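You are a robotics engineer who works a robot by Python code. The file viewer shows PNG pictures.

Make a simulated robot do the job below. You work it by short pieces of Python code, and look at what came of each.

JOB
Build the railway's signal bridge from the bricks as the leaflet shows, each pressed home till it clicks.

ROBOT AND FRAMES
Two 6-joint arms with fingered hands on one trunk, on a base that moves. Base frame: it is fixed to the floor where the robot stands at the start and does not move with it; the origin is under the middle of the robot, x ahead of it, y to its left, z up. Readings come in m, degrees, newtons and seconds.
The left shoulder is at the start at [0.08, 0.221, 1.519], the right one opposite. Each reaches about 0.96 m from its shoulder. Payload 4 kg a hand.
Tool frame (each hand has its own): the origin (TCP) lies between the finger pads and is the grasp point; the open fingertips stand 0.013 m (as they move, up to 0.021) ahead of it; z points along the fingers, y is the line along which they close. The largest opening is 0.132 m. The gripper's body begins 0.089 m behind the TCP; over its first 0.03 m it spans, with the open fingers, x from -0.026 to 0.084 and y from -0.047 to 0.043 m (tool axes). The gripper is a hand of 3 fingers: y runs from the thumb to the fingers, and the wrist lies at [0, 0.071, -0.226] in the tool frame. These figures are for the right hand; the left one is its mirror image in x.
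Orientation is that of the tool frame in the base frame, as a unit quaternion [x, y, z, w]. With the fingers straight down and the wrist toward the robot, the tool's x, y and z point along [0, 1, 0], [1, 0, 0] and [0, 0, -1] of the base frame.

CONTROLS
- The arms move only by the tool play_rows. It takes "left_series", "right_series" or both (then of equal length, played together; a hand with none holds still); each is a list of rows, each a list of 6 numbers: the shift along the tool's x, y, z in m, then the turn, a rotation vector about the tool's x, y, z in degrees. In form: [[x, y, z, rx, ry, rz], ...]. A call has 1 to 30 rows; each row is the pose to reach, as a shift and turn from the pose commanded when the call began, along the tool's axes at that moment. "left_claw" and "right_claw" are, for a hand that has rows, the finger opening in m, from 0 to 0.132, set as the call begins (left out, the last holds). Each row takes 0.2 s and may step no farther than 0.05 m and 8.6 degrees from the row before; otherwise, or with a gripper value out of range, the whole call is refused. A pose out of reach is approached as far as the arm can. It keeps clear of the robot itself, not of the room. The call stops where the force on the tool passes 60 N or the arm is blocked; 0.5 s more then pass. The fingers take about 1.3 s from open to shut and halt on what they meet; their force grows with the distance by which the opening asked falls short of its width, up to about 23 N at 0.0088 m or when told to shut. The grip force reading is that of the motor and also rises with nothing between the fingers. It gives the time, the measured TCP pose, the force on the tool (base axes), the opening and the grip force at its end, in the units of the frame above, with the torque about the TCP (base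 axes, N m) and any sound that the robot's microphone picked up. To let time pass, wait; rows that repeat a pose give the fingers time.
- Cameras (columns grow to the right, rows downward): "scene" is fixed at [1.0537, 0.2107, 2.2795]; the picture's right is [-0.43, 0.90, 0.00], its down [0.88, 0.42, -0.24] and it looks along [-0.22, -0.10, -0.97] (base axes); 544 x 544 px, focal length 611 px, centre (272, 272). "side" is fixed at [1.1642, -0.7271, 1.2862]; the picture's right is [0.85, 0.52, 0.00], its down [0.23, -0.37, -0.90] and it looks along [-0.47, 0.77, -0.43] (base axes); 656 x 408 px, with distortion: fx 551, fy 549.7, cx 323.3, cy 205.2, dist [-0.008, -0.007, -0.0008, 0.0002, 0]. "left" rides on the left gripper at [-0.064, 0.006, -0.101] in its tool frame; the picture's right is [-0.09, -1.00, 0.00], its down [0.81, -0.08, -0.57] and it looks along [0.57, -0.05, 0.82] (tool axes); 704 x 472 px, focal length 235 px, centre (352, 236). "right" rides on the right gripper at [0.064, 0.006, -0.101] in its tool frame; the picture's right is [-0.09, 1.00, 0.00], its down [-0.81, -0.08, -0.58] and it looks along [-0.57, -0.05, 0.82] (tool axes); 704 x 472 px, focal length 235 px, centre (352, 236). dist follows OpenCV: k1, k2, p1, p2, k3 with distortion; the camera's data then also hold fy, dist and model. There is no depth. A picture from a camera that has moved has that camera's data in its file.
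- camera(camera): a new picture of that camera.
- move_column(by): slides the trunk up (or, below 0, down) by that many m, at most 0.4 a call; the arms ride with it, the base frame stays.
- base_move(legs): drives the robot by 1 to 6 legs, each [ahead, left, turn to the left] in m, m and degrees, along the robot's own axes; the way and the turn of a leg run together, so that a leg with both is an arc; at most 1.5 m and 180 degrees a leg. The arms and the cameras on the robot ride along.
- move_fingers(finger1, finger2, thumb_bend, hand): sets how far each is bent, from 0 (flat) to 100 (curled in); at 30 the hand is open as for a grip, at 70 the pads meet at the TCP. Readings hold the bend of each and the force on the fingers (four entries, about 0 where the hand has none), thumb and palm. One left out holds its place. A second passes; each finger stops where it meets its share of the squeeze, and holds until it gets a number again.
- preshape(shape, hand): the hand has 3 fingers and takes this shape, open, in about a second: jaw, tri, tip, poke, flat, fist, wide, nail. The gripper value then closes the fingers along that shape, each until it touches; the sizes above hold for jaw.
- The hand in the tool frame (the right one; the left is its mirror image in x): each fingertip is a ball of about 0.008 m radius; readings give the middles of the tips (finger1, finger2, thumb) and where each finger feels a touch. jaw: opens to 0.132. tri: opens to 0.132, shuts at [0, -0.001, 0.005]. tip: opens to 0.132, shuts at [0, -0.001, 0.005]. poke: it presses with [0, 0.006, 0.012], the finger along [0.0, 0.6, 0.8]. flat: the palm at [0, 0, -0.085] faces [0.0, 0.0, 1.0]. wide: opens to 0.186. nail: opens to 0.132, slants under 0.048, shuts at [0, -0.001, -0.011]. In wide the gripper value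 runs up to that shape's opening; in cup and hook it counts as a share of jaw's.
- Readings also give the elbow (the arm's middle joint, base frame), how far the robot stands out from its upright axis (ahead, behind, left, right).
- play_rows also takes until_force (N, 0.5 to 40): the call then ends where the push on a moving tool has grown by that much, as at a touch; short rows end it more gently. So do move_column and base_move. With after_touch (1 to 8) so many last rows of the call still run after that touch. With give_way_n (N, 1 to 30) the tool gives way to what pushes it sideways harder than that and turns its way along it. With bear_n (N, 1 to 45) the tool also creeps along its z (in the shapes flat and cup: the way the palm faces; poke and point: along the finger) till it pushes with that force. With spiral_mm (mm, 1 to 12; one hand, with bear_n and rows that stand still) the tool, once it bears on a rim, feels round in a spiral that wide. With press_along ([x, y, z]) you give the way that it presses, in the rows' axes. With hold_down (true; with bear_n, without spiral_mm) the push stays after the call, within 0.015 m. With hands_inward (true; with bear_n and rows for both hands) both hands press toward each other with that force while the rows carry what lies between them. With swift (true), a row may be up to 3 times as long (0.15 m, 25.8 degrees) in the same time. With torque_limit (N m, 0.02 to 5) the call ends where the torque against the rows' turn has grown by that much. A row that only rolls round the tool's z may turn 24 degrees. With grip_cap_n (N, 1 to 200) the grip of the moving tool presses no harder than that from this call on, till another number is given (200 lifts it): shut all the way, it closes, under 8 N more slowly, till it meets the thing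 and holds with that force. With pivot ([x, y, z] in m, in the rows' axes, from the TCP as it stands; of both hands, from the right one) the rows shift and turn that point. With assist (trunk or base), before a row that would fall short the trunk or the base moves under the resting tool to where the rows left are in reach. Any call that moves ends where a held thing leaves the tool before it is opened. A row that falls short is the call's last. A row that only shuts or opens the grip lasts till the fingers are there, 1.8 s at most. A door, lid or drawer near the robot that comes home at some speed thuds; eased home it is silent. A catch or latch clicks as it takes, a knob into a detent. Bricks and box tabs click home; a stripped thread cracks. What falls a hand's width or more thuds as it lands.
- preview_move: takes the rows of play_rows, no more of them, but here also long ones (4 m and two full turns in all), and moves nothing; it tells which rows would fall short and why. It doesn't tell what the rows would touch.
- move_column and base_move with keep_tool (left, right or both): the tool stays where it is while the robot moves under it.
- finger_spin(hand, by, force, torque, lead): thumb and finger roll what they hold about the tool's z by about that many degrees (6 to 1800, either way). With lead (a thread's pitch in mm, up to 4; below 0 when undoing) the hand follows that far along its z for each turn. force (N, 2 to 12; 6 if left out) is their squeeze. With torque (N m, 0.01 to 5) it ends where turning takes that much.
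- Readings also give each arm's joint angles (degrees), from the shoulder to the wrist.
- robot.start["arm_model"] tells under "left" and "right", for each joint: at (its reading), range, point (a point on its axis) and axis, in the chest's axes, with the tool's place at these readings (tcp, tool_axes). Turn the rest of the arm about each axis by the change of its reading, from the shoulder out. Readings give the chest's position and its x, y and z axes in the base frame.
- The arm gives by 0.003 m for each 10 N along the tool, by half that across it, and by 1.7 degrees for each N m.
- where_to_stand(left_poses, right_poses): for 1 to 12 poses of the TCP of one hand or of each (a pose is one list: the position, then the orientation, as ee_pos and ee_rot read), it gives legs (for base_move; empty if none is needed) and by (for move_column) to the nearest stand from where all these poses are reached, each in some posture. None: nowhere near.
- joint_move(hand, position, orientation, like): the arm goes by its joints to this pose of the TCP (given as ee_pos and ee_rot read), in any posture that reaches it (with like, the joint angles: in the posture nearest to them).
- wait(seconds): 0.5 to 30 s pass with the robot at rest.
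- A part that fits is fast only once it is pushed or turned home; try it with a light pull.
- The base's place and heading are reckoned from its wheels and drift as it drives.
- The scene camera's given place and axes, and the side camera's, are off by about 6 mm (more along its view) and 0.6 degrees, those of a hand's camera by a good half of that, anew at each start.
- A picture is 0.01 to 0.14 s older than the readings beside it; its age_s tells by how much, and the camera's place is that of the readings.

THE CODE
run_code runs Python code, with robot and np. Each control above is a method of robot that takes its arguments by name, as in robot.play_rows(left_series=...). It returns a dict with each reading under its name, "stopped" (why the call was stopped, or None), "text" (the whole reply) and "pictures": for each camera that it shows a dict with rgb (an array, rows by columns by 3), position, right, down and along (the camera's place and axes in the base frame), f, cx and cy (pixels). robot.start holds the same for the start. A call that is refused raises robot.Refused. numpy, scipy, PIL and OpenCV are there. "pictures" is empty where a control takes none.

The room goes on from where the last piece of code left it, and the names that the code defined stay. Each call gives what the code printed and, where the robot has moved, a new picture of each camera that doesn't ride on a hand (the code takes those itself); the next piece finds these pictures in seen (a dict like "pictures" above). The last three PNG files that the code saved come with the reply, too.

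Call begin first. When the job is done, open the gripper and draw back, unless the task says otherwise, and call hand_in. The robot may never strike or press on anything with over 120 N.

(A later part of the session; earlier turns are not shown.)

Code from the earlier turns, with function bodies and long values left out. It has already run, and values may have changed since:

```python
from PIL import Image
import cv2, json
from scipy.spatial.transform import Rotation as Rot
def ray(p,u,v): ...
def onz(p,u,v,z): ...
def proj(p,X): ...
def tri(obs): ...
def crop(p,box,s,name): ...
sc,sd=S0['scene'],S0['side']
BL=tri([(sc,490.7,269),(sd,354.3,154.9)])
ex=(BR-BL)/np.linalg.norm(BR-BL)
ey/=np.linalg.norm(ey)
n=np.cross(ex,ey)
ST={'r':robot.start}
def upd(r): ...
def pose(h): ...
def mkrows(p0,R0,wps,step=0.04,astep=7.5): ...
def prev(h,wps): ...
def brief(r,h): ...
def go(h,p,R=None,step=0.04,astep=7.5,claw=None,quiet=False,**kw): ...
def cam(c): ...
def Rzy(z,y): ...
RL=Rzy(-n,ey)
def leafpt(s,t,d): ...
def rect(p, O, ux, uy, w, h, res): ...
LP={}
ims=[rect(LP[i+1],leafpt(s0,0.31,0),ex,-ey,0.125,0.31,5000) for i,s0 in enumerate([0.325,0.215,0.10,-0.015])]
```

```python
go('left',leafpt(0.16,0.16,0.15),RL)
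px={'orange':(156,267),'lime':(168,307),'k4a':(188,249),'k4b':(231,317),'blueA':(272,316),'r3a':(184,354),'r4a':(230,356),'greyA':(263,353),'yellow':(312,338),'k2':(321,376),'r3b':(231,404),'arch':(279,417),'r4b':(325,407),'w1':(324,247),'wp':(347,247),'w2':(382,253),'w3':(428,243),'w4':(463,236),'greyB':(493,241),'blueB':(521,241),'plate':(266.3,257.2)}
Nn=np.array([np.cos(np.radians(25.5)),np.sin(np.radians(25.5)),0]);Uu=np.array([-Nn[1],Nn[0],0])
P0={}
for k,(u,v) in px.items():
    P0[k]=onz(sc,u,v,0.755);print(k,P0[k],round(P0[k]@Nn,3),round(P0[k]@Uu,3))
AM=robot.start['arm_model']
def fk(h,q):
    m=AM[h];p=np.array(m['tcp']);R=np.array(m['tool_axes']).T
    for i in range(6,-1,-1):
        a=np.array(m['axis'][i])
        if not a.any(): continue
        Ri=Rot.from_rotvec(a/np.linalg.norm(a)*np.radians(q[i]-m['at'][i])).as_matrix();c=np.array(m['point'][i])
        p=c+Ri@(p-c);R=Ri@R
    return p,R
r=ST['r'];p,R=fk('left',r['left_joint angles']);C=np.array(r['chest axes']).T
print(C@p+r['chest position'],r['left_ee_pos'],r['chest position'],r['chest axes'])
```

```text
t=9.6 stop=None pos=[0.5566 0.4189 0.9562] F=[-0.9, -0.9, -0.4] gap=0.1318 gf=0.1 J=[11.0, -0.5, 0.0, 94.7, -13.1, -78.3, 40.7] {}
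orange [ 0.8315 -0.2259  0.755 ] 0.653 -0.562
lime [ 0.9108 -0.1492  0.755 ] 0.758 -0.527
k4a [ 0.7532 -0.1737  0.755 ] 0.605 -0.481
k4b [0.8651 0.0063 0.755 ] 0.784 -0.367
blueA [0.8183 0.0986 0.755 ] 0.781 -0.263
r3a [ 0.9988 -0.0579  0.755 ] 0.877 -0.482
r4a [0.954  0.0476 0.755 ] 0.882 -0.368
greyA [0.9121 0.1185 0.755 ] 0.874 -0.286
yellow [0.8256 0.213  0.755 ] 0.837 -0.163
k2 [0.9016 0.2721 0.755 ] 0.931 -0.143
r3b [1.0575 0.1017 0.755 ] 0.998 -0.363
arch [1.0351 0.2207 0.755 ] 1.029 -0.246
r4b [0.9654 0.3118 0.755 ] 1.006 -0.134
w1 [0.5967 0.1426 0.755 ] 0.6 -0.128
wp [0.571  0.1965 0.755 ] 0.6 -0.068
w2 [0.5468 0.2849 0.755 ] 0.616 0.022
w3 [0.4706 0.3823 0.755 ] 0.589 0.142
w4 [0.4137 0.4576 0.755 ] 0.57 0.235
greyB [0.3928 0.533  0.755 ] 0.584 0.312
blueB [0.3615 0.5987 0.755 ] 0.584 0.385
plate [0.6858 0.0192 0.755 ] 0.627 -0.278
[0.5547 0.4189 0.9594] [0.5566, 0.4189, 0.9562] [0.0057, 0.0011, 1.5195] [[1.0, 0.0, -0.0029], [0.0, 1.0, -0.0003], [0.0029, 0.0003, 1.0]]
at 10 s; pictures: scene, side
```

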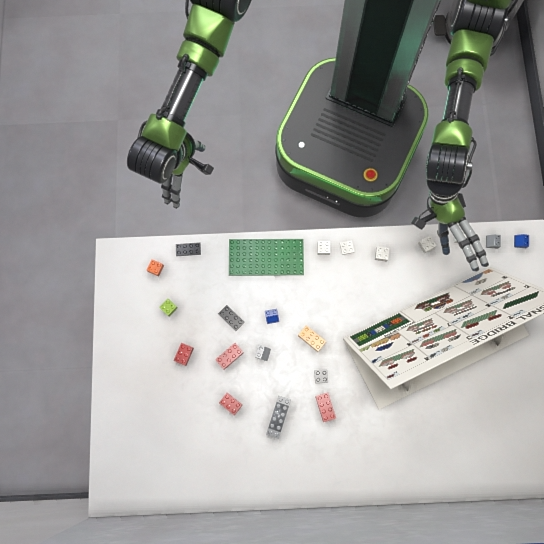

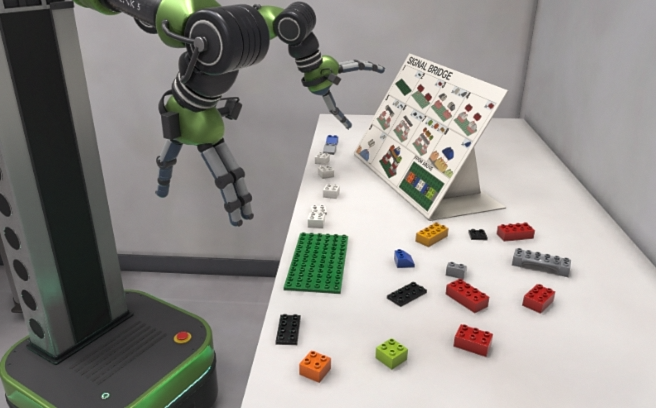

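```python
def Rdown(yaw):
    a=np.radians(yaw);return Rzy([0,0,-1],[np.cos(a),np.sin(a),0])
def _R(a,t): a=np.array(a,float);return Rot.from_rotvec(a/np.linalg.norm(a)*np.radians(t)).as_matrix()
def ik(h,p,R):
    # p,R in chest axes; returns q (wrist pitch negative branch) and margin
    m=AM[h];P=np.array(m['point']);at=np.array(m['at']);ax=np.array(m['axis'])
    R0=np.array(m['tool_axes']).T;wt=R0.T@(P[5]-np.array(m['tcp']))
    W=p+R@wt;S=P[1]
    d=W-S;yaw=np.degrees(np.arctan2(d[1],d[0]));w0=P[5]-S;yaw0=np.degrees(np.arctan2(w0[1],w0[0]))
    q=at.copy();q[0]=at[0]+(yaw-yaw0)*np.sign(ax[0][2])
    e=P[3]-S;f=P[5]-P[3];L1=np.linalg.norm(e);L2=np.linalg.norm(f);D=np.linalg.norm(d)
    el=lambda v:np.arctan2(v[2],np.hypot(v[0],v[1]))
    c=(D*D-L1*L1-L2*L2)/(2*L1*L2)
    if abs(c)>1: return None,-99
    b=np.arccos(c);b0=el(f)-el(e)
    q[3]=at[3]+np.degrees(b-b0)
    a=el(d)-np.arctan2(L2*np.sin(b),L1+L2*np.cos(b));q[1]=at[1]+np.degrees(a-el(e))
    Ra=_R(ax[0],q[0]-at[0])@_R(ax[1],q[1]-at[1])@_R(ax[3],q[3]-at[3])
    Rw=Ra.T@R@R0.T
    A=-ax[4]/np.linalg.norm(ax[4]) if ax[4][0]<0 else ax[4]/np.linalg.norm(ax[4])
    s5=np.sign(A@ax[4]);Y=ax[5]/np.linalg.norm(ax[5]);Y=Y-A*(Y@A);Y/=np.linalg.norm(Y);B=np.stack([A,Y,np.cross(A,Y)],1)
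    M=B.T@Rw@_R(ax[5],at[5])@B
    e1,e2,e3=Rot.from_matrix(M).as_euler('XYX',degrees=True)
    e1,e2,e3=(e1+360)%360-180,-e2,(e3+360)%360-180
    a7=_R(ax[5],-at[5])@ax[6];s7=np.sign(a7@A)
    q[4]=at[4]+e1*s5;q[5]=e2;q[6]=at[6]+e3*s7
    rg=np.array(m['range']);mg=min(min(q[i]-rg[i,0],rg[i,1]-q[i]) for i in [0,1,3,4,5,6])
    return q,mg
def ikb(h,p,R,r=None):
    r=r or ST['r'];C=np.array(r['chest axes']).T
    return ik(h,C.T@(np.array(p)-r['chest position']),C.T@R)
print(ikb('left',*pose('left')),ST['r']['left_joint angles'])
print(ikb('right',*pose('right')),ST['r']['right_joint angles'])
for dz in [0.8,0.7,0.6,0.5]:
    print('dz',dz)
    for rho in np.arange(0.15,0.81,0.05):
        print('%.2f'%rho,' '.join('%4d'%ik('left',np.array([0.074+rho,0.2208,-dz]),Rdown(y))[1] for y in range(-180,180,15)))
```

```text
(array([ 10.8518,  -0.0835,   0.    ,  93.7611, -13.2446, -78.0599,
        40.9931]), np.float64(36.94008747682962)) [11.0, -0.5, 0.0, 94.7, -13.1, -78.3, 40.7]
(None, -99) [0.4, 50.6, 0.0, 24.7, -0.3, -115.4, -0.5]
dz 0.8
0.15   -7   33   35   37   39   41   34   28   23   19   16   15   14   15   16   19   23   28   34   41   39   37   35   33
0.20   -7   39   40   42   45   44   36   29   23   19   16   14   13   14   16   19   23   29   36   44   45   42   40   39
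0.25   -7   39   47   49   51   46   37   30   24   19   16   14   14   14   16   19   24   30   37   46   51   49   47   39
0.30   -7   34   54   56   57   47   39   31   26   21   18   17   16   17   18   21   26   31   39   47   57   56   54   34
0.35   -7   32   58   61   58   49   41   34   29   26   24   23   23   23   24   26   29   34   41   49   58   61   58   32
0.40   -7   32   54   51   47   42   35   26  -99  -99  -99  -99  -99  -99  -99  -99  -99   26   35   42   47   51   54   32
0.45   -7   35   41   36   29  -99  -99  -99  -99  -99  -99  -99  -99  -99  -99  -99  -99  -99  -99  -99   29   36   41   35
0.50   -7   18  -99  -99  -99  -99  -99  -99  -99  -99  -99  -99  -99  -99  -99  -99  -99  -99  -99  -99  -99  -99  -99   18
0.55  -99  -99  -99  -99  -99  -99  -99  -99  -99  -99  -99  -99  -99  -99  -99  -99  -99  -99  -99  -99  -99  -99  -99  -99
0.60  -99  -99  -99  -99  -99  -99  -99  -99  -99  -99  -99  -99  -99  -99  -99  -99  -99  -99  -99  -99  -99  -99  -99  -99
0.65  -99  -99  -99  -99  -99  -99  -99  -99  -99  -99  -99  -99  -99  -99  -99  -99  -99  -99  -99  -99  -99  -99  -99  -99
0.70  -99  -99  -99  -99  -99  -99  -99  -99  -99  -99  -99  -99  -99  -99  -99  -99  -99  -99  -99  -99  -99  -99  -99  -99
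0.75  -99  -99  -99  -99  -99  -99  -99  -99  -99  -99  -99  -99  -99  -99  -99  -99  -99  -99  -99  -99  -99  -99  -99  -99
0.80  -99  -99  -99  -99  -99  -99  -99  -99  -99  -99  -99  -99  -99  -99  -99  -99  -99  -99  -99  -99  -99  -99  -99  -99
dz 0.7
0.15   -7   24   26   28   31   30   21   14    8    4    0   -1   -2   -1    0    4    8   14   21   30   31   28   26   24
0.20   -7   30   32   34   37   32   23   15    8    3    0   -3   -4   -3    0    3    8   15   23   32   37   34   32   30
0.25   -7   24   39   41   43   33   23   15    8    2   -1   -3   -4   -3   -1    2    8   15   23   33   43   41   39   24
0.30   -7   21   45   48   44   33   24   16    9    3    0   -3   -4   -3    0    3    9   16   24   33   44   48   45   21
0.35   -7   19   42   55   44   34   25   17   10    4    0   -1   -2   -1    0    4   10   17   25   34   44   55   42   19
0.40   -7   18   41   56   46   36   27   19   12    7    3    1    0    1    3    7   13   19   27   36   46   56   41   18
0.45   -7   18   41   57   48   38   30   23   17   12   10    8    8    8   10   12   17   23   30   38   48   57   41   18
0.50   -7   19   41   59   51   42   35   29   20  -99  -99  -99  -99  -99  -99  -99   20   29   35   42   51   59   41   19
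0.55   -7   20   44   43   36   23  -99  -99  -99  -99  -99  -99  -99  -99  -99  -99  -99  -99  -99   23   36   43   44   20
0.60   -7   27   19  -99  -99  -99  -99  -99  -99  -99  -99  -99  -99  -99  -99  -99  -99  -99  -99  -99  -99  -99   19   27
0.65  -99  -99  -99  -99  -99  -99  -99  -99  -99  -99  -99  -99  -99  -99  -99  -99  -99  -99  -99  -99  -99  -99  -99  -99
0.70  -99  -99  -99  -99  -99  -99  -99  -99  -99  -99  -99  -99  -99  -99  -99  -99  -99  -99  -99  -99  -99  -99  -99  -99
0.75  -99  -99  -99  -99  -99  -99  -99  -99  -99  -99  -99  -99  -99  -99  -99  -99  -99  -99  -99  -99  -99  -99  -99  -99
0.80  -99  -99  -99  -99  -99  -99  -99  -99  -99  -99  -99  -99  -99  -99  -99  -99  -99  -99  -99  -99  -99  -99  -99  -99
dz 0.6
0.15   -7   18   19   20   21   18    9    1   -5  -10  -14  -17  -18  -17  -14  -10   -5    1    9   18   21   20   19   18
0.20   -7   21   22   23   24   20   10    1   -5  -11  -16  -19  -20  -19  -16  -11   -5    1   10   20   24   23   22   21
0.25   -7   18   26   27   29   20   10    2   -5  -12  -17  -20  -21  -20  -17  -12   -5    2   10   20   29   27   26   18
0.30   -7   15   31   32   31   21   11    2   -5  -11  -17  -20  -21  -20  -17  -11   -5    2   11   21   31   32   31   15
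0.35   -7   14   33   38   31   22   12    3   -4  -10  -15  -19  -20  -19  -15  -10   -4    3   12   22   31   38   33   14
0.40   -7   13   32   42   32   23   14    5   -2   -8  -13  -16  -18  -16  -13   -8   -2    5   14   23   32   42   32   13
0.45   -7   12   31   43   34   25   16    8    0   -5  -10  -13  -14  -13  -10   -5    0    8   16   25   34   43   31   12
0.50   -7   12   31   45   36   27   19   11    4    0   -4   -6   -7   -6   -4    0    4   11   19   27   36   45   31   12
0.55   -7   13   32   48   40   31   23   17   11    8    8  -99  -99  -99    8    8   11   17   24   31   40   48   32   13
0.60   -7   14   34   52   45   38   29  -99  -99  -99  -99  -99  -99  -99  -99  -99  -99  -99   29   38   45   52   34   14
0.65   -7   16   38   31  -99  -99  -99  -99  -99  -99  -99  -99  -99  -99  -99  -99  -99  -99  -99  -99  -99   31   38   16
0.70  -99  -99  -99  -99  -99  -99  -99  -99  -99  -99  -99  -99  -99  -99  -99  -99  -99  -99  -99  -99  -99  -99  -99  -99
0.75  -99  -99  -99  -99  -99  -99  -99  -99  -99  -99  -99  -99  -99  -99  -99  -99  -99  -99  -99  -99  -99  -99  -99  -99
0.80  -99  -99  -99  -99  -99  -99  -99  -99  -99  -99  -99  -99  -99  -99  -99  -99  -99  -99  -99  -99  -99  -99  -99  -99
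dz 0.5
0.15   -7    1    2    3    4    5   -3  -12  -19  -26  -31  -34  -35  -34  -31  -25  -19  -12   -3    5    4    3    2    1
0.20   -7    4    5    6    8    7   -2  -11  -19  -26  -32  -36  -37  -36  -32  -26  -19  -11   -2    7    8    6    5    4
0.25   -7    9   10   11   13    7   -2  -11  -19  -26  -32  -37  -38  -37  -32  -26  -19  -11   -2    7   13   11   10    9
0.30   -7   10   15   17   17    8   -1  -10  -18  -25  -32  -36  -38  -36  -32  -25  -18  -10   -1    8   17   17   15   10
0.35   -7    9   22   23   18    9    0   -8  -17  -24  -30  -35  -36  -35  -30  -24  -17   -8    0    9   18   23   22    9
0.40   -7    9   25   27   19   10    1   -6  -15  -22  -28  -32  -34  -32  -28  -22  -15   -6    1   10   19   27   25    9
0.45   -7    8   24   29   21   12    4   -4  -12  -19  -25  -29  -30  -29  -25  -19  -12   -4    4   12   21   29   24    8
0.50   -7    8   24   31   23   15    6   -1   -8  -15  -20  -24  -25  -24  -20  -15   -8   -1    6   15   23   31   24    8
0.55   -7    9   25   34   26   18   10    3   -4   -9  -14  -17  -18  -17  -14   -9   -3    3   10   18   26   34   25    9
0.60   -7    9   26   38   31   23   16    9    3    0    0  -99  -99  -99    0    0    3    9   16   23   31   38   26    9
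0.65   -7   11   29   44   37   30   25  -99  -99  -99  -99  -99  -99  -99  -99  -99  -99  -99   25   30   37   44   28   11
0.70   -7   13   33   32  -99  -99  -99  -99  -99  -99  -99  -99  -99  -99  -99  -99  -99  -99  -99  -99  -99   32   33   13
0.75  -99  -99  -99  -99  -99  -99  -99  -99  -99  -99  -99  -99  -99  -99  -99  -99  -99  -99  -99  -99  -99  -99  -99  -99
0.80  -99  -99  -99  -99  -99  -99  -99  -99  -99  -99  -99  -99  -99  -99  -99  -99  -99  -99  -99  -99  -99  -99  -99  -99
at 10 s; pictures: none, as the robot has not moved
```

```python
def fkb(h,q,r=None):
    r=r or ST['r'];C=np.array(r['chest axes']).T;p,R=fk(h,q);return C@p+r['chest position'],C@R
def jpath(h,p,R,n=12):
    p0,R0=pose(h);q0,m0=ikb(h,p0,R0)
    if q0 is None: q0=np.array(ST['r'][h+'_joint angles'])
    q1,m=ikb(h,p,R)
    assert q1 is not None and m>0,(q1,m)
    return [fkb(h,q0+(q1-q0)*i/n) for i in range(1,n)]+[(np.array(p,float),R)],q1,m
def follow(h,wps,step=0.045,astep=8,claw=None,**kw):
    p0,R0=pose(h)
    # resample to dense list of poses
    rows=mkrows(p0,R0,wps,step,astep)
    P=[(p0+R0@np.array(x[:3]),R0@Rot.from_rotvec(np.radians(x[3:])).as_matrix()) for x in rows]
    while P:
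        ch,P=P[:24],P[24:]
        p0,R0=pose(h)
        a={h+'_series':mkrows(p0,R0,ch,0.049,8.5)[:30]}
        if claw is not None:a[h+'_claw']=claw
        r=upd(robot.play_rows(**a,**kw))
        if r['stopped']:break
    brief(r,h);return r
w,q,m=jpath('left',[0.45,0.2,0.96],Rdown(-125));print(q,m,[x[0] for x in w])
qr=np.array([35,20,0,95,0,-50,0]);pr,Rr=fkb('right',qr);print(pr,Rr)
w2,q,m=jpath('right',pr,Rr);print([x[0] for x in w2])
```

```text
[ -13.5626   -6.2043    0.      109.6362  -36.8102  -87.1537 -114.9981] 27.846346043816766 [array([0.5728, 0.3926, 0.9632]), array([0.5842, 0.3634, 0.9676]), array([0.5899, 0.3329, 0.9695]), array([0.5898, 0.3025, 0.9691]), array([0.5839, 0.2738, 0.9668]), array([0.5727, 0.2482, 0.9633]), array([0.5569, 0.2269, 0.9593]), array([0.5376, 0.2107, 0.9556]), array([0.5161, 0.2   , 0.9531]), array([0.4934, 0.195 , 0.9525]), array([0.471 , 0.1953, 0.9546]), array([0.45, 0.2 , 0.96])]
[ 0.6749 -0.6363  1.2812] [[ 0.5736 -0.2127  0.7911]
 [ 0.8192  0.1488 -0.5539]
 [ 0.0001  0.9657  0.2596]]
[array([ 0.6754, -0.2544,  0.9594]), array([ 0.704 , -0.2876,  0.9624]), array([ 0.7291, -0.3235,  0.9717]), array([ 0.7495, -0.3615,  0.9872]), array([ 0.7645, -0.4009,  1.0085]), array([ 0.7732, -0.441 ,  1.0355]), array([ 0.7751, -0.4806,  1.0675]), array([ 0.7697, -0.5189,  1.1041]), array([ 0.7569, -0.5546,  1.1445]), array([ 0.7366, -0.5867,  1.188 ]), array([ 0.7092, -0.6141,  1.2337]), array([ 0.6749, -0.6363,  1.2812])]
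at 10 s; pictures: none, as the robot has not moved
```

```python
follow('left',w)
qr=np.array([85,-10,0,110,0,-60,0]);pr,Rr=fkb('right',qr);print(pr)
w2,q,m=jpath('right',pr,Rr,20);follow('right',w2)
print(ST['r']['stands out'])
```

```text
t=15.0 stop=None pos=[0.4503 0.2002 0.9598] F=[0.0, -0.3, -0.1] gap=0.1318 gf=0.1 J=[-13.7, -6.5, 0.0, 110.3, -36.9, -87.3, -115.4] {}
[ 0.124  -0.7455  1.056 ]
t=22.0 stop=None pos=[ 0.1251 -0.7438  1.0558] F=[-0.5, 0.9, -0.4] gap=0.132 gf=0.1 J=[85.5, -10.3, 0.0, 110.2, 0.5, -59.7, -0.8] {}
[0.507, 0.29, 0.306, 0.771]
at 22 s; pictures: scene, side
```

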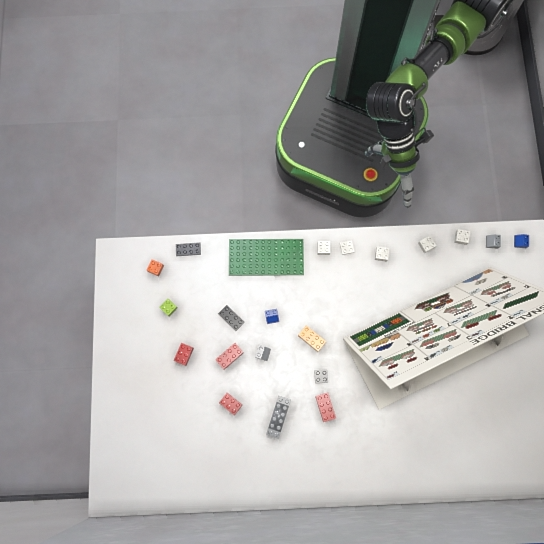

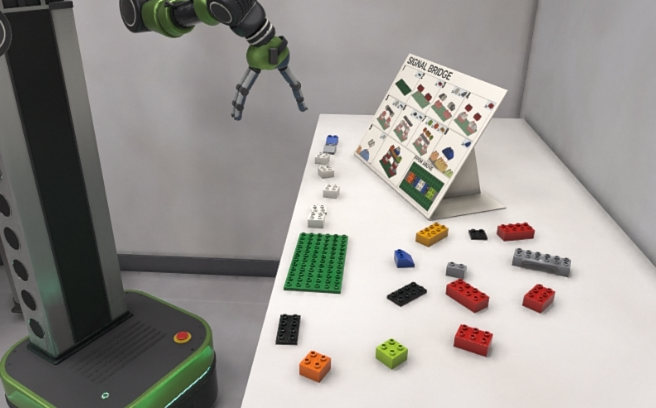

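```python
go('left',[0.33,0.08,0.96],Rdown(-140))
p=cam('left');Image.fromarray(p['rgb']).save('a.png')
```

```text
t=24.1 stop=None pos=[0.3311 0.0789 0.9609] F=[-0.7, -0.6, -0.6] gap=0.1318 gf=0.1 J=[-43.7, -16.9, 0.0, 119.4, -40.1, -95.3, -102.6] {}
at 24 s; pictures: scene, side, a.png
```

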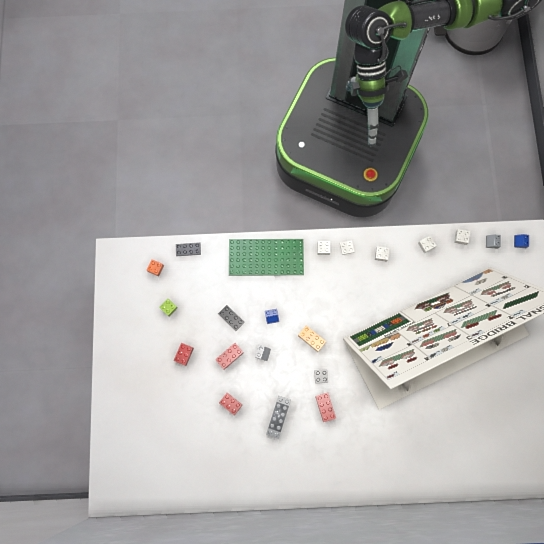

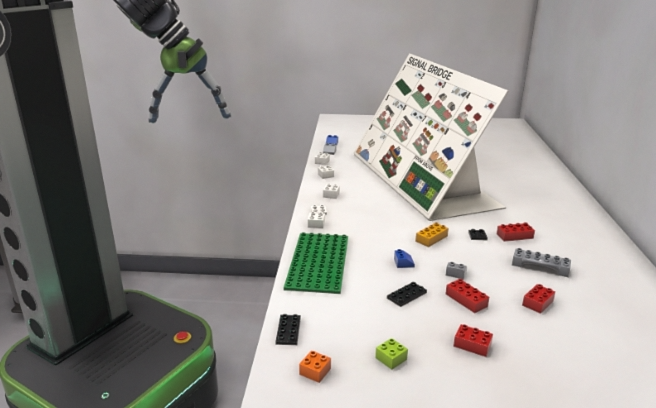

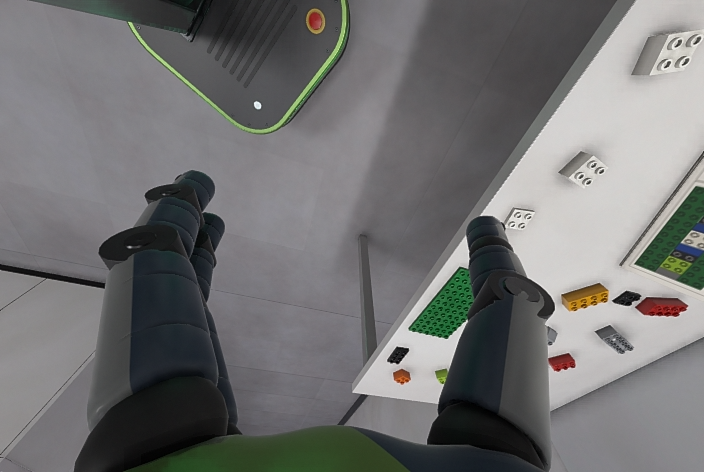

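```python
lg=onz(p,363,237,0);print('leg',lg@Nn,lg@Uu)
r=upd(robot.base_move(legs=[[0.2,-0.10,0],[0,0,25.5]]));print(r['text'])
```

```text
leg 0.6319424390456971 -0.7029835053863628
time_s: 27.3
left_ee_pos: [0.4708, 0.1181, 0.9609]
left_ee_rot: [0.979, -0.204, 0.003, -0.001]
left_ft_force: [-0.4, -0.3, 1.0]
left_wrist_torque: [0.01, -0.02, -0.02]
left_finger_gap: 0.1318
left_gripper_force: 0.1
left_shape: jaw
left_bend: [30.0, 30.0, 30.0]
left_finger forces: [0.0, 0.0, 0.0, 0.0, 0.0, 0.0]
left_fingertips: [[-0.0119, 0.0734, 0.0053], [0.0119, 0.074, 0.0054], [0.0, -0.0751, 0.0045]]
left_joint angles: [-43.6, -16.9, 0.0, 119.4, -40.1, -95.2, -102.6]
left_elbow: [0.115, 0.1532, 1.1493]
right_ee_pos: [0.6505, -0.7121, 1.0571]
right_ee_rot: [0.736, 0.207, 0.173, 0.621]
right_ft_force: [0.4, 0.2, -0.2]
right_wrist_torque: [0.01, 0.01, 0.01]
right_finger_gap: 0.132
right_gripper_force: 0.0
right_shape: jaw
right_bend: [30.0, 30.0, 30.0]
right_finger forces: [0.0, 0.0, 0.0, 0.1, 0.0, 0.1]
right_fingertips: [[0.0113, 0.074, 0.0053], [-0.0119, 0.0744, 0.0051], [-0.0002, -0.0752, 0.0039]]
right_joint angles: [85.5, -10.4, 0.0, 110.3, 0.5, -59.7, -0.8]
right_elbow: [0.3634, -0.2338, 1.1444]
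trunk travel left (down, up): [-0.772, 0.068]
robot x, y, heading: [0.2106, -0.1026, 26.4]
stands out: [0.403, 0.29, 0.346, 0.771]
chest position: [0.2111, -0.0997, 1.5186]
chest axes: [[0.8961, 0.4439, -0.0004], [-0.4439, 0.8961, 0.0007], [0.0007, -0.0005, 1.0]]
at 27 s; pictures: scene, side
```

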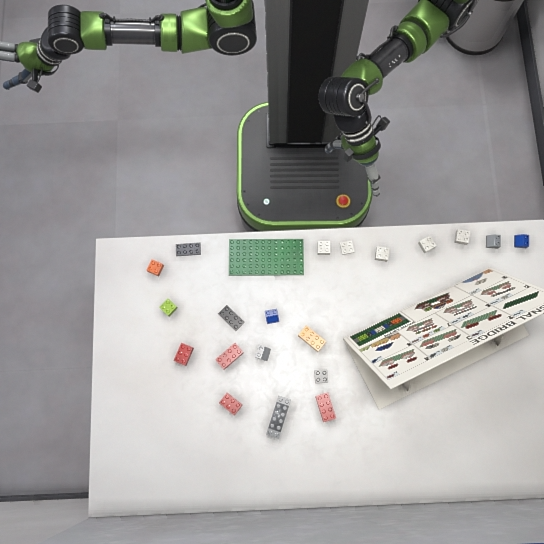

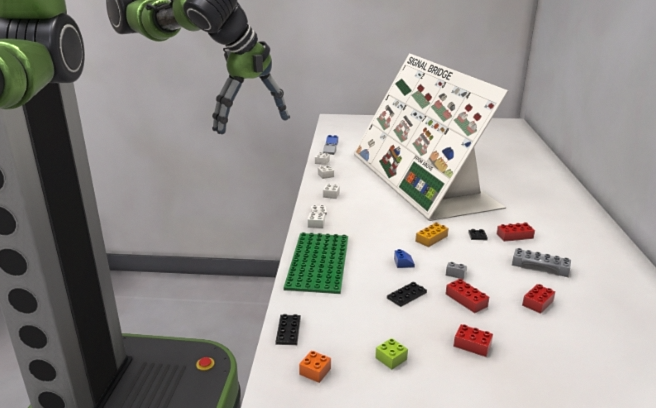

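```python
r=upd(robot.base_move(legs=[[0,-0.10,0],[0.20,0,0]]));print(r['stopped'],r['robot x, y, heading'],r['left_ee_pos'])
def claw(h,g,n=1,**kw):
    return upd(robot.play_rows(**{h+'_series':[[0]*6]*n,h+'_claw':g},**kw))
FP={}
for sh in ['jaw','tri','tip','nail']:
    r=upd(robot.preshape(shape=sh,hand='left'))
    for g in [0.06,0.045,0.032,0.0]:
        r=claw('left',g,2);print(sh,g,r['left_finger_gap'],r['left_fingertips'],r['left_bend'])
        FP[sh,g]=cam('left')
Image.fromarray(np.vstack([np.hstack([FP[s,g]['rgb'][100:420,180:520] for s in ['jaw','tri','tip','nail']]) for g in [0.045,0.032,0.0]])).save('a.png')
```

```text
None [0.4335, -0.103, 26.3] [0.6942, 0.1146, 0.96]
jaw 0.06 0.0595 [[-0.0121, 0.0378, 0.0042], [0.0116, 0.0385, 0.0045], [-0.0005, -0.0389, 0.0038]] [52.0, 52.0, 52.0]
jaw 0.045 0.0441 [[-0.0123, 0.0313, 0.0045], [0.0117, 0.0301, 0.0057], [0.0003, -0.0314, 0.0042]] [57.0, 57.0, 57.0]
jaw 0.032 0.0324 [[-0.0121, 0.0234, 0.0046], [0.012, 0.0236, 0.0047], [0.0002, -0.0239, 0.0038]] [60.0, 60.0, 60.0]
jaw 0.0 0.0 [[-0.0119, 0.0027, 0.0039], [0.0116, 0.0036, 0.0039], [-0.0002, -0.0003, 0.0012]] [72.0, 72.0, 72.0]
tri 0.06 0.0592 [[-0.0122, 0.0377, 0.0043], [0.0122, 0.0377, 0.0046], [-0.0001, -0.0393, 0.0038]] [52.0, 52.0, 52.0]
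tri 0.045 0.044 [[-0.0119, 0.0315, 0.0063], [0.0119, 0.0311, 0.0061], [0.0002, -0.0318, 0.0037]] [56.0, 56.0, 56.0]
tri 0.032 0.0315 [[-0.0115, 0.0233, 0.0061], [0.012, 0.0231, 0.0057], [0.0002, -0.0247, 0.0035]] [60.0, 60.0, 60.0]
tri 0.0 0.0 [[-0.0125, 0.0011, 0.0037], [0.0118, 0.0008, 0.0031], [-0.0003, -0.0033, 0.0014]] [73.0, 73.0, 74.0]
tip 0.06 0.0597 [[-0.0119, 0.0387, 0.0053], [0.0127, 0.0379, 0.0055], [0.0003, -0.0389, 0.0041]] [52.0, 52.0, 52.0]
tip 0.045 0.044 [[-0.0128, 0.0299, 0.0058], [0.013, 0.0297, 0.005], [0.0001, -0.031, 0.0033]] [57.0, 57.0, 57.0]
tip 0.032 0.0326 [[-0.0118, 0.0238, 0.0054], [0.0128, 0.0241, 0.0055], [0.0003, -0.0246, 0.0044]] [60.0, 60.0, 60.0]
tip 0.0 0.0002 [[-0.0119, -0.0001, 0.0042], [0.0121, -0.0004, 0.0049], [-0.0001, -0.0031, 0.001]] [73.0, 73.0, 74.0]
nail 0.06 0.0602 [[-0.0126, 0.0364, -0.003], [0.0122, 0.0374, -0.0029], [0.0006, -0.0393, -0.0038]] [54.0, 54.0, 48.0]
nail 0.045 0.0445 [[-0.0115, 0.0306, -0.0102], [0.0116, 0.0297, -0.0106], [-0.0006, -0.0305, -0.0119]] [60.0, 60.0, 48.0]
nail 0.032 0.0316 [[-0.0116, 0.0226, -0.0118], [0.0122, 0.0229, -0.0109], [0.0006, -0.0232, -0.0128]] [66.0, 66.0, 48.0]
nail 0.0 0.0 [[-0.0117, 0.0015, -0.0131], [0.0128, 0.0022, -0.0125], [0.0001, -0.0007, -0.0148]] [78.0, 78.0, 63.0]
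at 58 s; pictures: scene, side, a.png
```

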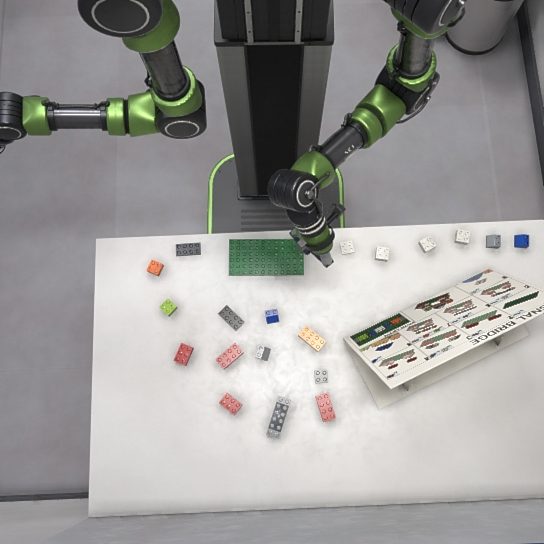

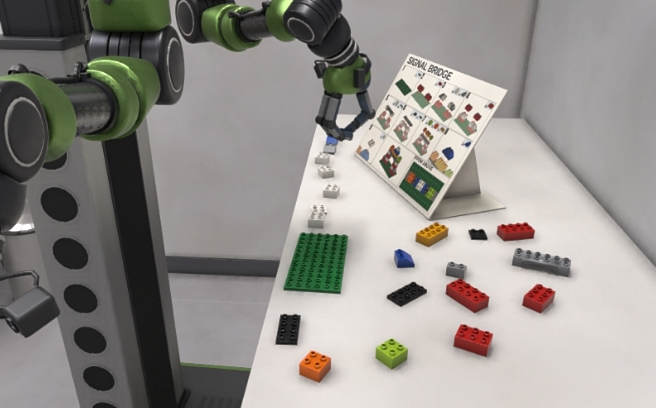

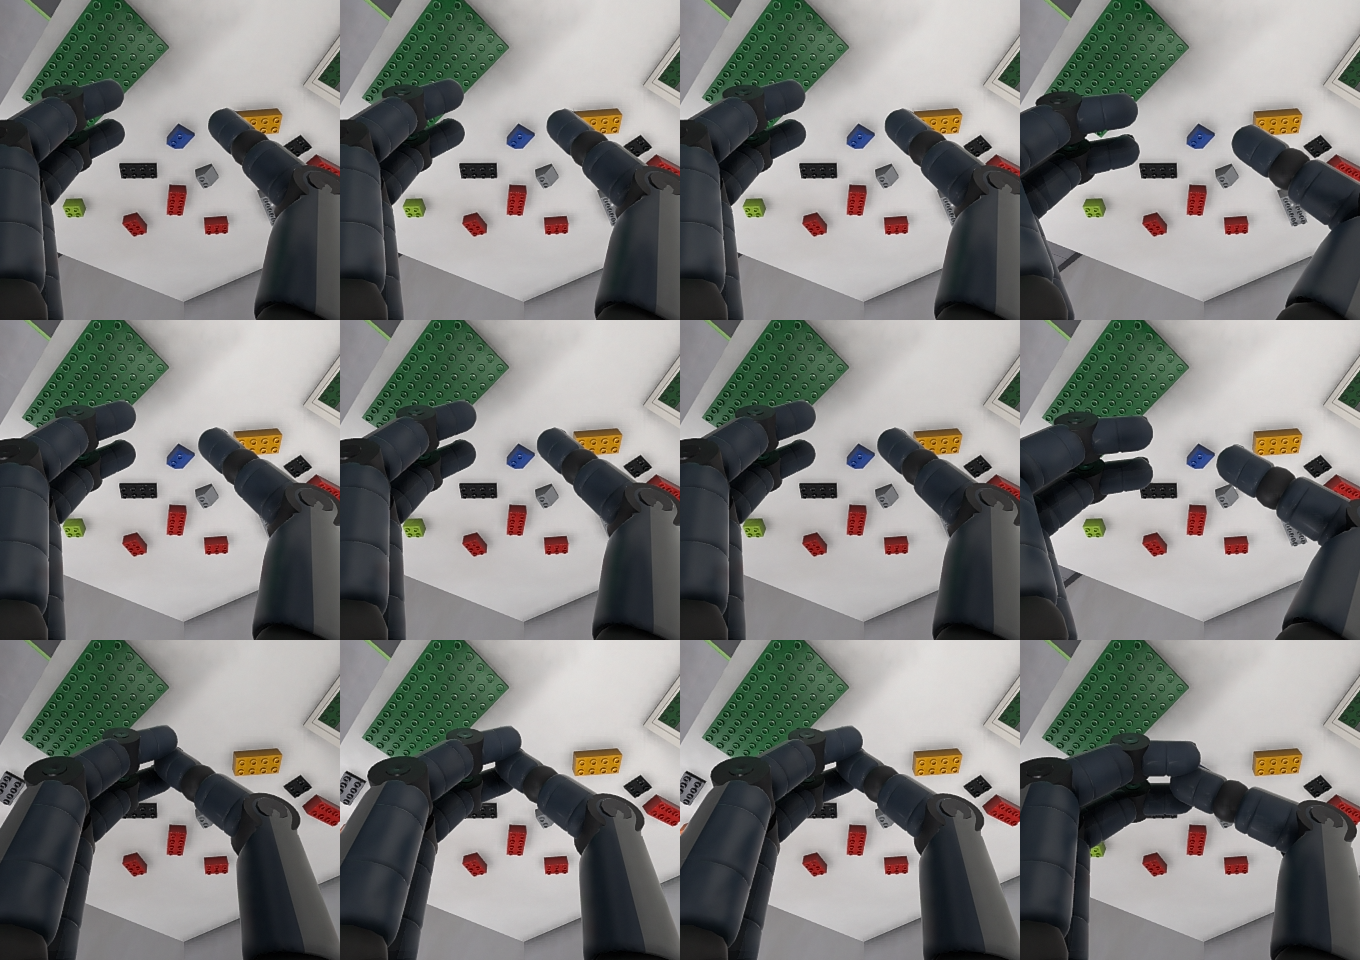

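```python
r=upd(robot.preshape(shape='jaw',hand='left'))
r=upd(robot.move_column(by=-0.08));brief(r,'left')
YB=25.5-180
def NU(n_,u_,z): return Nn*n_+Uu*u_+np.array([0,0,z])
def shot(h='left'):
    p=cam(h);p['tool']=pose(h);p['gap']=ST['r'][h+'_finger_gap'];p['tips']=ST['r'][h+'_fingertips'];return p
go('left',NU(0.627,-0.24,0.80),Rdown(YB))
CAL=[shot()]
crop(CAL[0],(0,0,704,472),2,'a.png')
pp,RR=pose('left');print(RR.T@(CAL[0]['position']-pp),RR.T@CAL[0]['right'],RR.T@CAL[0]['down'],RR.T@CAL[0]['along'])
```

```text
t=63.0 stop=None pos=[0.6919 0.1141 0.8801] F=[-0.5, -0.2, 0.3] gap=0.1315 gf=0.0 J=[-43.6, -16.9, 0.0, 119.4, -40.1, -95.3, -102.7] {}
t=64.6 stop=None pos=[0.6705 0.0522 0.7998] F=[0.0, 0.5, 0.4] gap=0.1315 gf=0.0 J=[-54.6, -23.2, 0.0, 110.5, -34.9, -65.2, -117.7] {}
[-0.0648  0.0048 -0.1019] [-0.0931 -0.9957  0.0016] [ 0.8141 -0.077  -0.5756] [ 0.5732 -0.0522  0.8177]
at 65 s; pictures: scene, side, a.png
```

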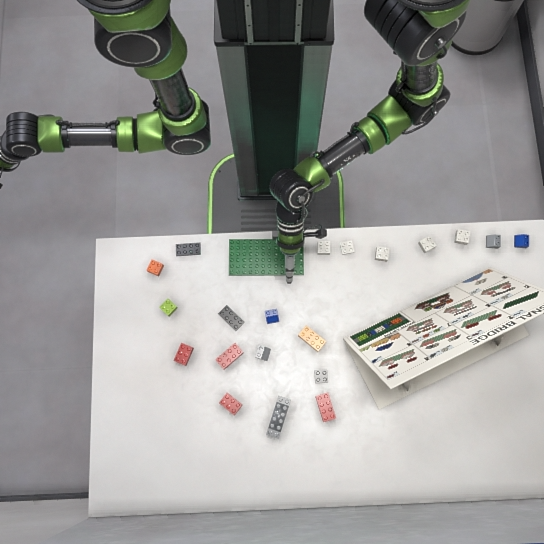

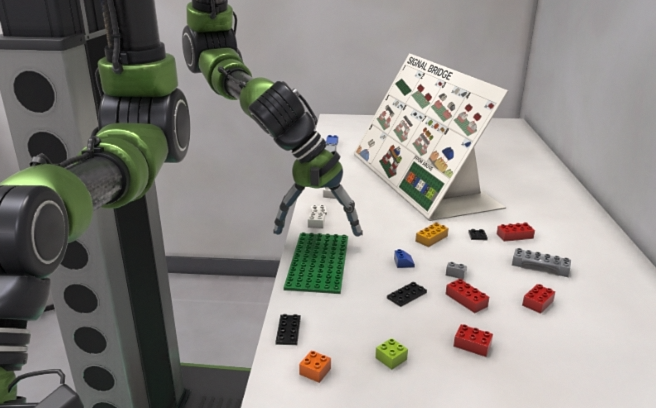

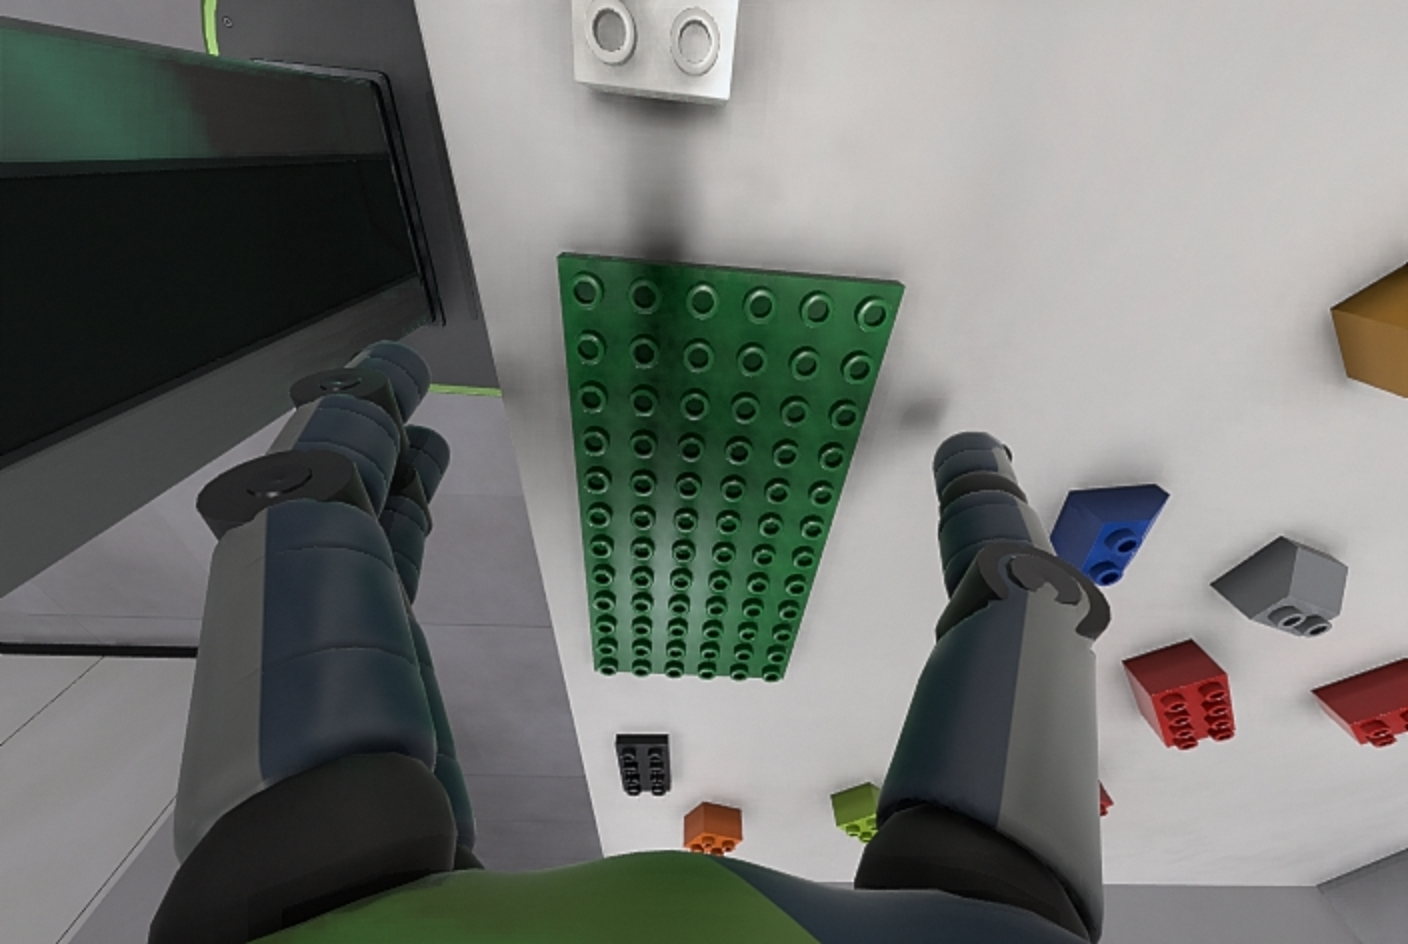

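```python
PC=NU(0.627,-0.278,0)
def tilt(R,ax,deg): return R@_R(ax,deg)
views=[(PC+[0,0,0.80],Rdown(YB)),(PC+[0,0,0.86],Rdown(YB)),(PC+[0,0,0.84],Rdown(YB-25)),(PC+[0,0,0.80],Rdown(YB-55)),(PC+[0,0,0.86],Rdown(YB-85)),(PC+[0,0,0.82],Rdown(YB-110)),
 (PC+[0,0,0.84],tilt(Rdown(YB-50),[1,0,0],15)),(PC+[0,0,0.84],tilt(Rdown(YB-20),[0,1,0],-20)),(PC+[0,0,0.85],tilt(Rdown(YB),[0,1,0],15)),(PC+[0,0,0.83],Rdown(YB+22))]
for p_,R_ in views: print(ikb('left',p_,R_))
```

```text
(array([ -58.2177,  -18.4267,    0.    ,  106.8915,  -35.3401,  -68.4264,
       -115.3748]), np.float64(40.10851893397303))
(array([ -58.2191,  -18.8684,    0.    ,  117.2412,  -33.5703,  -76.6044,
       -121.2462]), np.float64(29.75881696997216))
(array([ -53.0013,  -22.101 ,    0.    ,  116.255 ,  -19.7219,  -59.034 ,
       -148.1372]), np.float64(23.862791450095386))
(array([-44.2191, -22.2668,   0.    , 109.676 ,  10.2588, -48.5668,
       164.1763]), np.float64(7.823667734058489))
(array([-36.8036, -19.9304,   0.    , 118.0322,  30.878 , -72.1779,
       128.1011]), np.float64(28.967825580052903))
(array([-33.843 , -15.6006,   0.    , 108.0084,  39.22  , -83.765 ,
       101.5145]), np.float64(31.234991231045342))
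(array([-44.0408, -31.2901,   0.    , 117.5068,  10.9993, -31.9912,
       166.7509]), np.float64(5.249059195253068))
(array([ -67.04  ,  -13.9019,    0.    ,  107.6608,  -41.049 ,  -77.9133,
       -138.1691]), np.float64(33.83091990419493))
(array([ -49.6831,  -26.2481,    0.    ,  119.3661,  -24.3593,  -57.9321,
       -119.337 ]), np.float64(27.633888018175156))
(array([-60.2346, -14.9696,   0.    , 109.1575, -39.2971, -87.6554,
       -99.459 ]), np.float64(27.344616230008157))
at 65 s; pictures: none, as the robot has not moved
```

```python
views=[(PC+[0,0,0.80],Rdown(YB)),(PC+[0,0,0.86],Rdown(YB)),(PC+[0,0,0.82],Rdown(YB-35)),
 (PC+[0,0,0.84],tilt(Rdown(YB-20),[1,0,0],15)),(PC+[0,0,0.84],tilt(Rdown(YB-20),[0,1,0],-20)),(PC+[0,0,0.85],tilt(Rdown(YB),[0,1,0],20)),(PC+[0,0,0.83],tilt(Rdown(YB),[1,0,0],-15)),(PC+[0,0,0.83],Rdown(YB+25)),(PC+[0,0,0.80],Rdown(YB+55)),(PC+[0,0,0.84],tilt(Rdown(YB+70),[1,0,0],12))]
ms=[ikb('left',p_,R_)[1] for p_,R_ in views];print(np.array(ms))
for (p_,R_),m in zip(views,ms):
    if m<5: continue
    go('left',p_,R_,quiet=True);s=shot();CAL.append(s);pp,RR=s['tool']
    print(1000*(pp-p_),np.degrees(Rot.from_matrix(RR@R_.T).as_rotvec()),1000*RR.T@(s['position']-pp),RR.T@s['along'])
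Image.fromarray(np.vstack([np.hstack([cv2.resize(CAL[i*3+j]['rgb'],(470,315)) for j in range(3)]) for i in range(3)])).save('a.png')
```

```text
[40.1085 29.7588 10.0782 31.2146 33.8309 27.3533 35.6392 25.3052 10.324
 -9.3953]
[ 0.9969 -0.7117  1.5   ] [-0.0715  0.3162  0.0762] [ -65.345     5.4878 -101.4895] [ 0.5736 -0.0554  0.8172]
[-1.2031 -0.7117 -2.    ] [ 0.1327 -0.2192  0.0762] [ -65.436     4.8282 -103.3937] [ 0.5753 -0.0505  0.8164]
[ 0.2969  1.0883 -0.3   ] [-0.3096  0.1884 -0.1552] [ -64.5235    6.7574 -103.3654] [ 0.5711 -0.0523  0.8192]
[-1.5031  1.5883  1.1   ] [ 0.0276 -0.0539 -0.0989] [ -65.6628    4.6409 -102.7057] [ 0.574 -0.055  0.817]
[1.8969 0.6883 0.4   ] [0.0497 0.177  0.0455] [ -63.3061    7.2757 -100.7753] [ 0.5721 -0.052   0.8185]
[-2.1031 -0.6117  1.    ] [ 0.0826 -0.2015  0.0958] [ -64.0464    5.2616 -100.8267] [ 0.5727 -0.0527  0.818 ]
[ 2.0969  0.2883 -1.6   ] [ 0.0173  0.1713 -0.0373] [ -64.9176    6.3844 -102.1806] [ 0.5729 -0.0532  0.8179]
[-1.1031 -0.1117  0.3   ] [-0.1549 -0.4315 -0.0158] [ -63.468     5.1344 -102.5951] [ 0.5718 -0.053   0.8187]
[ 0.3969 -0.1117  0.7   ] [ 0.3712  0.3143 -0.1415] [ -64.1717    5.3572 -102.5168] [ 0.5704 -0.0538  0.8195]
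at 78 s; pictures: scene, side, a.png
```

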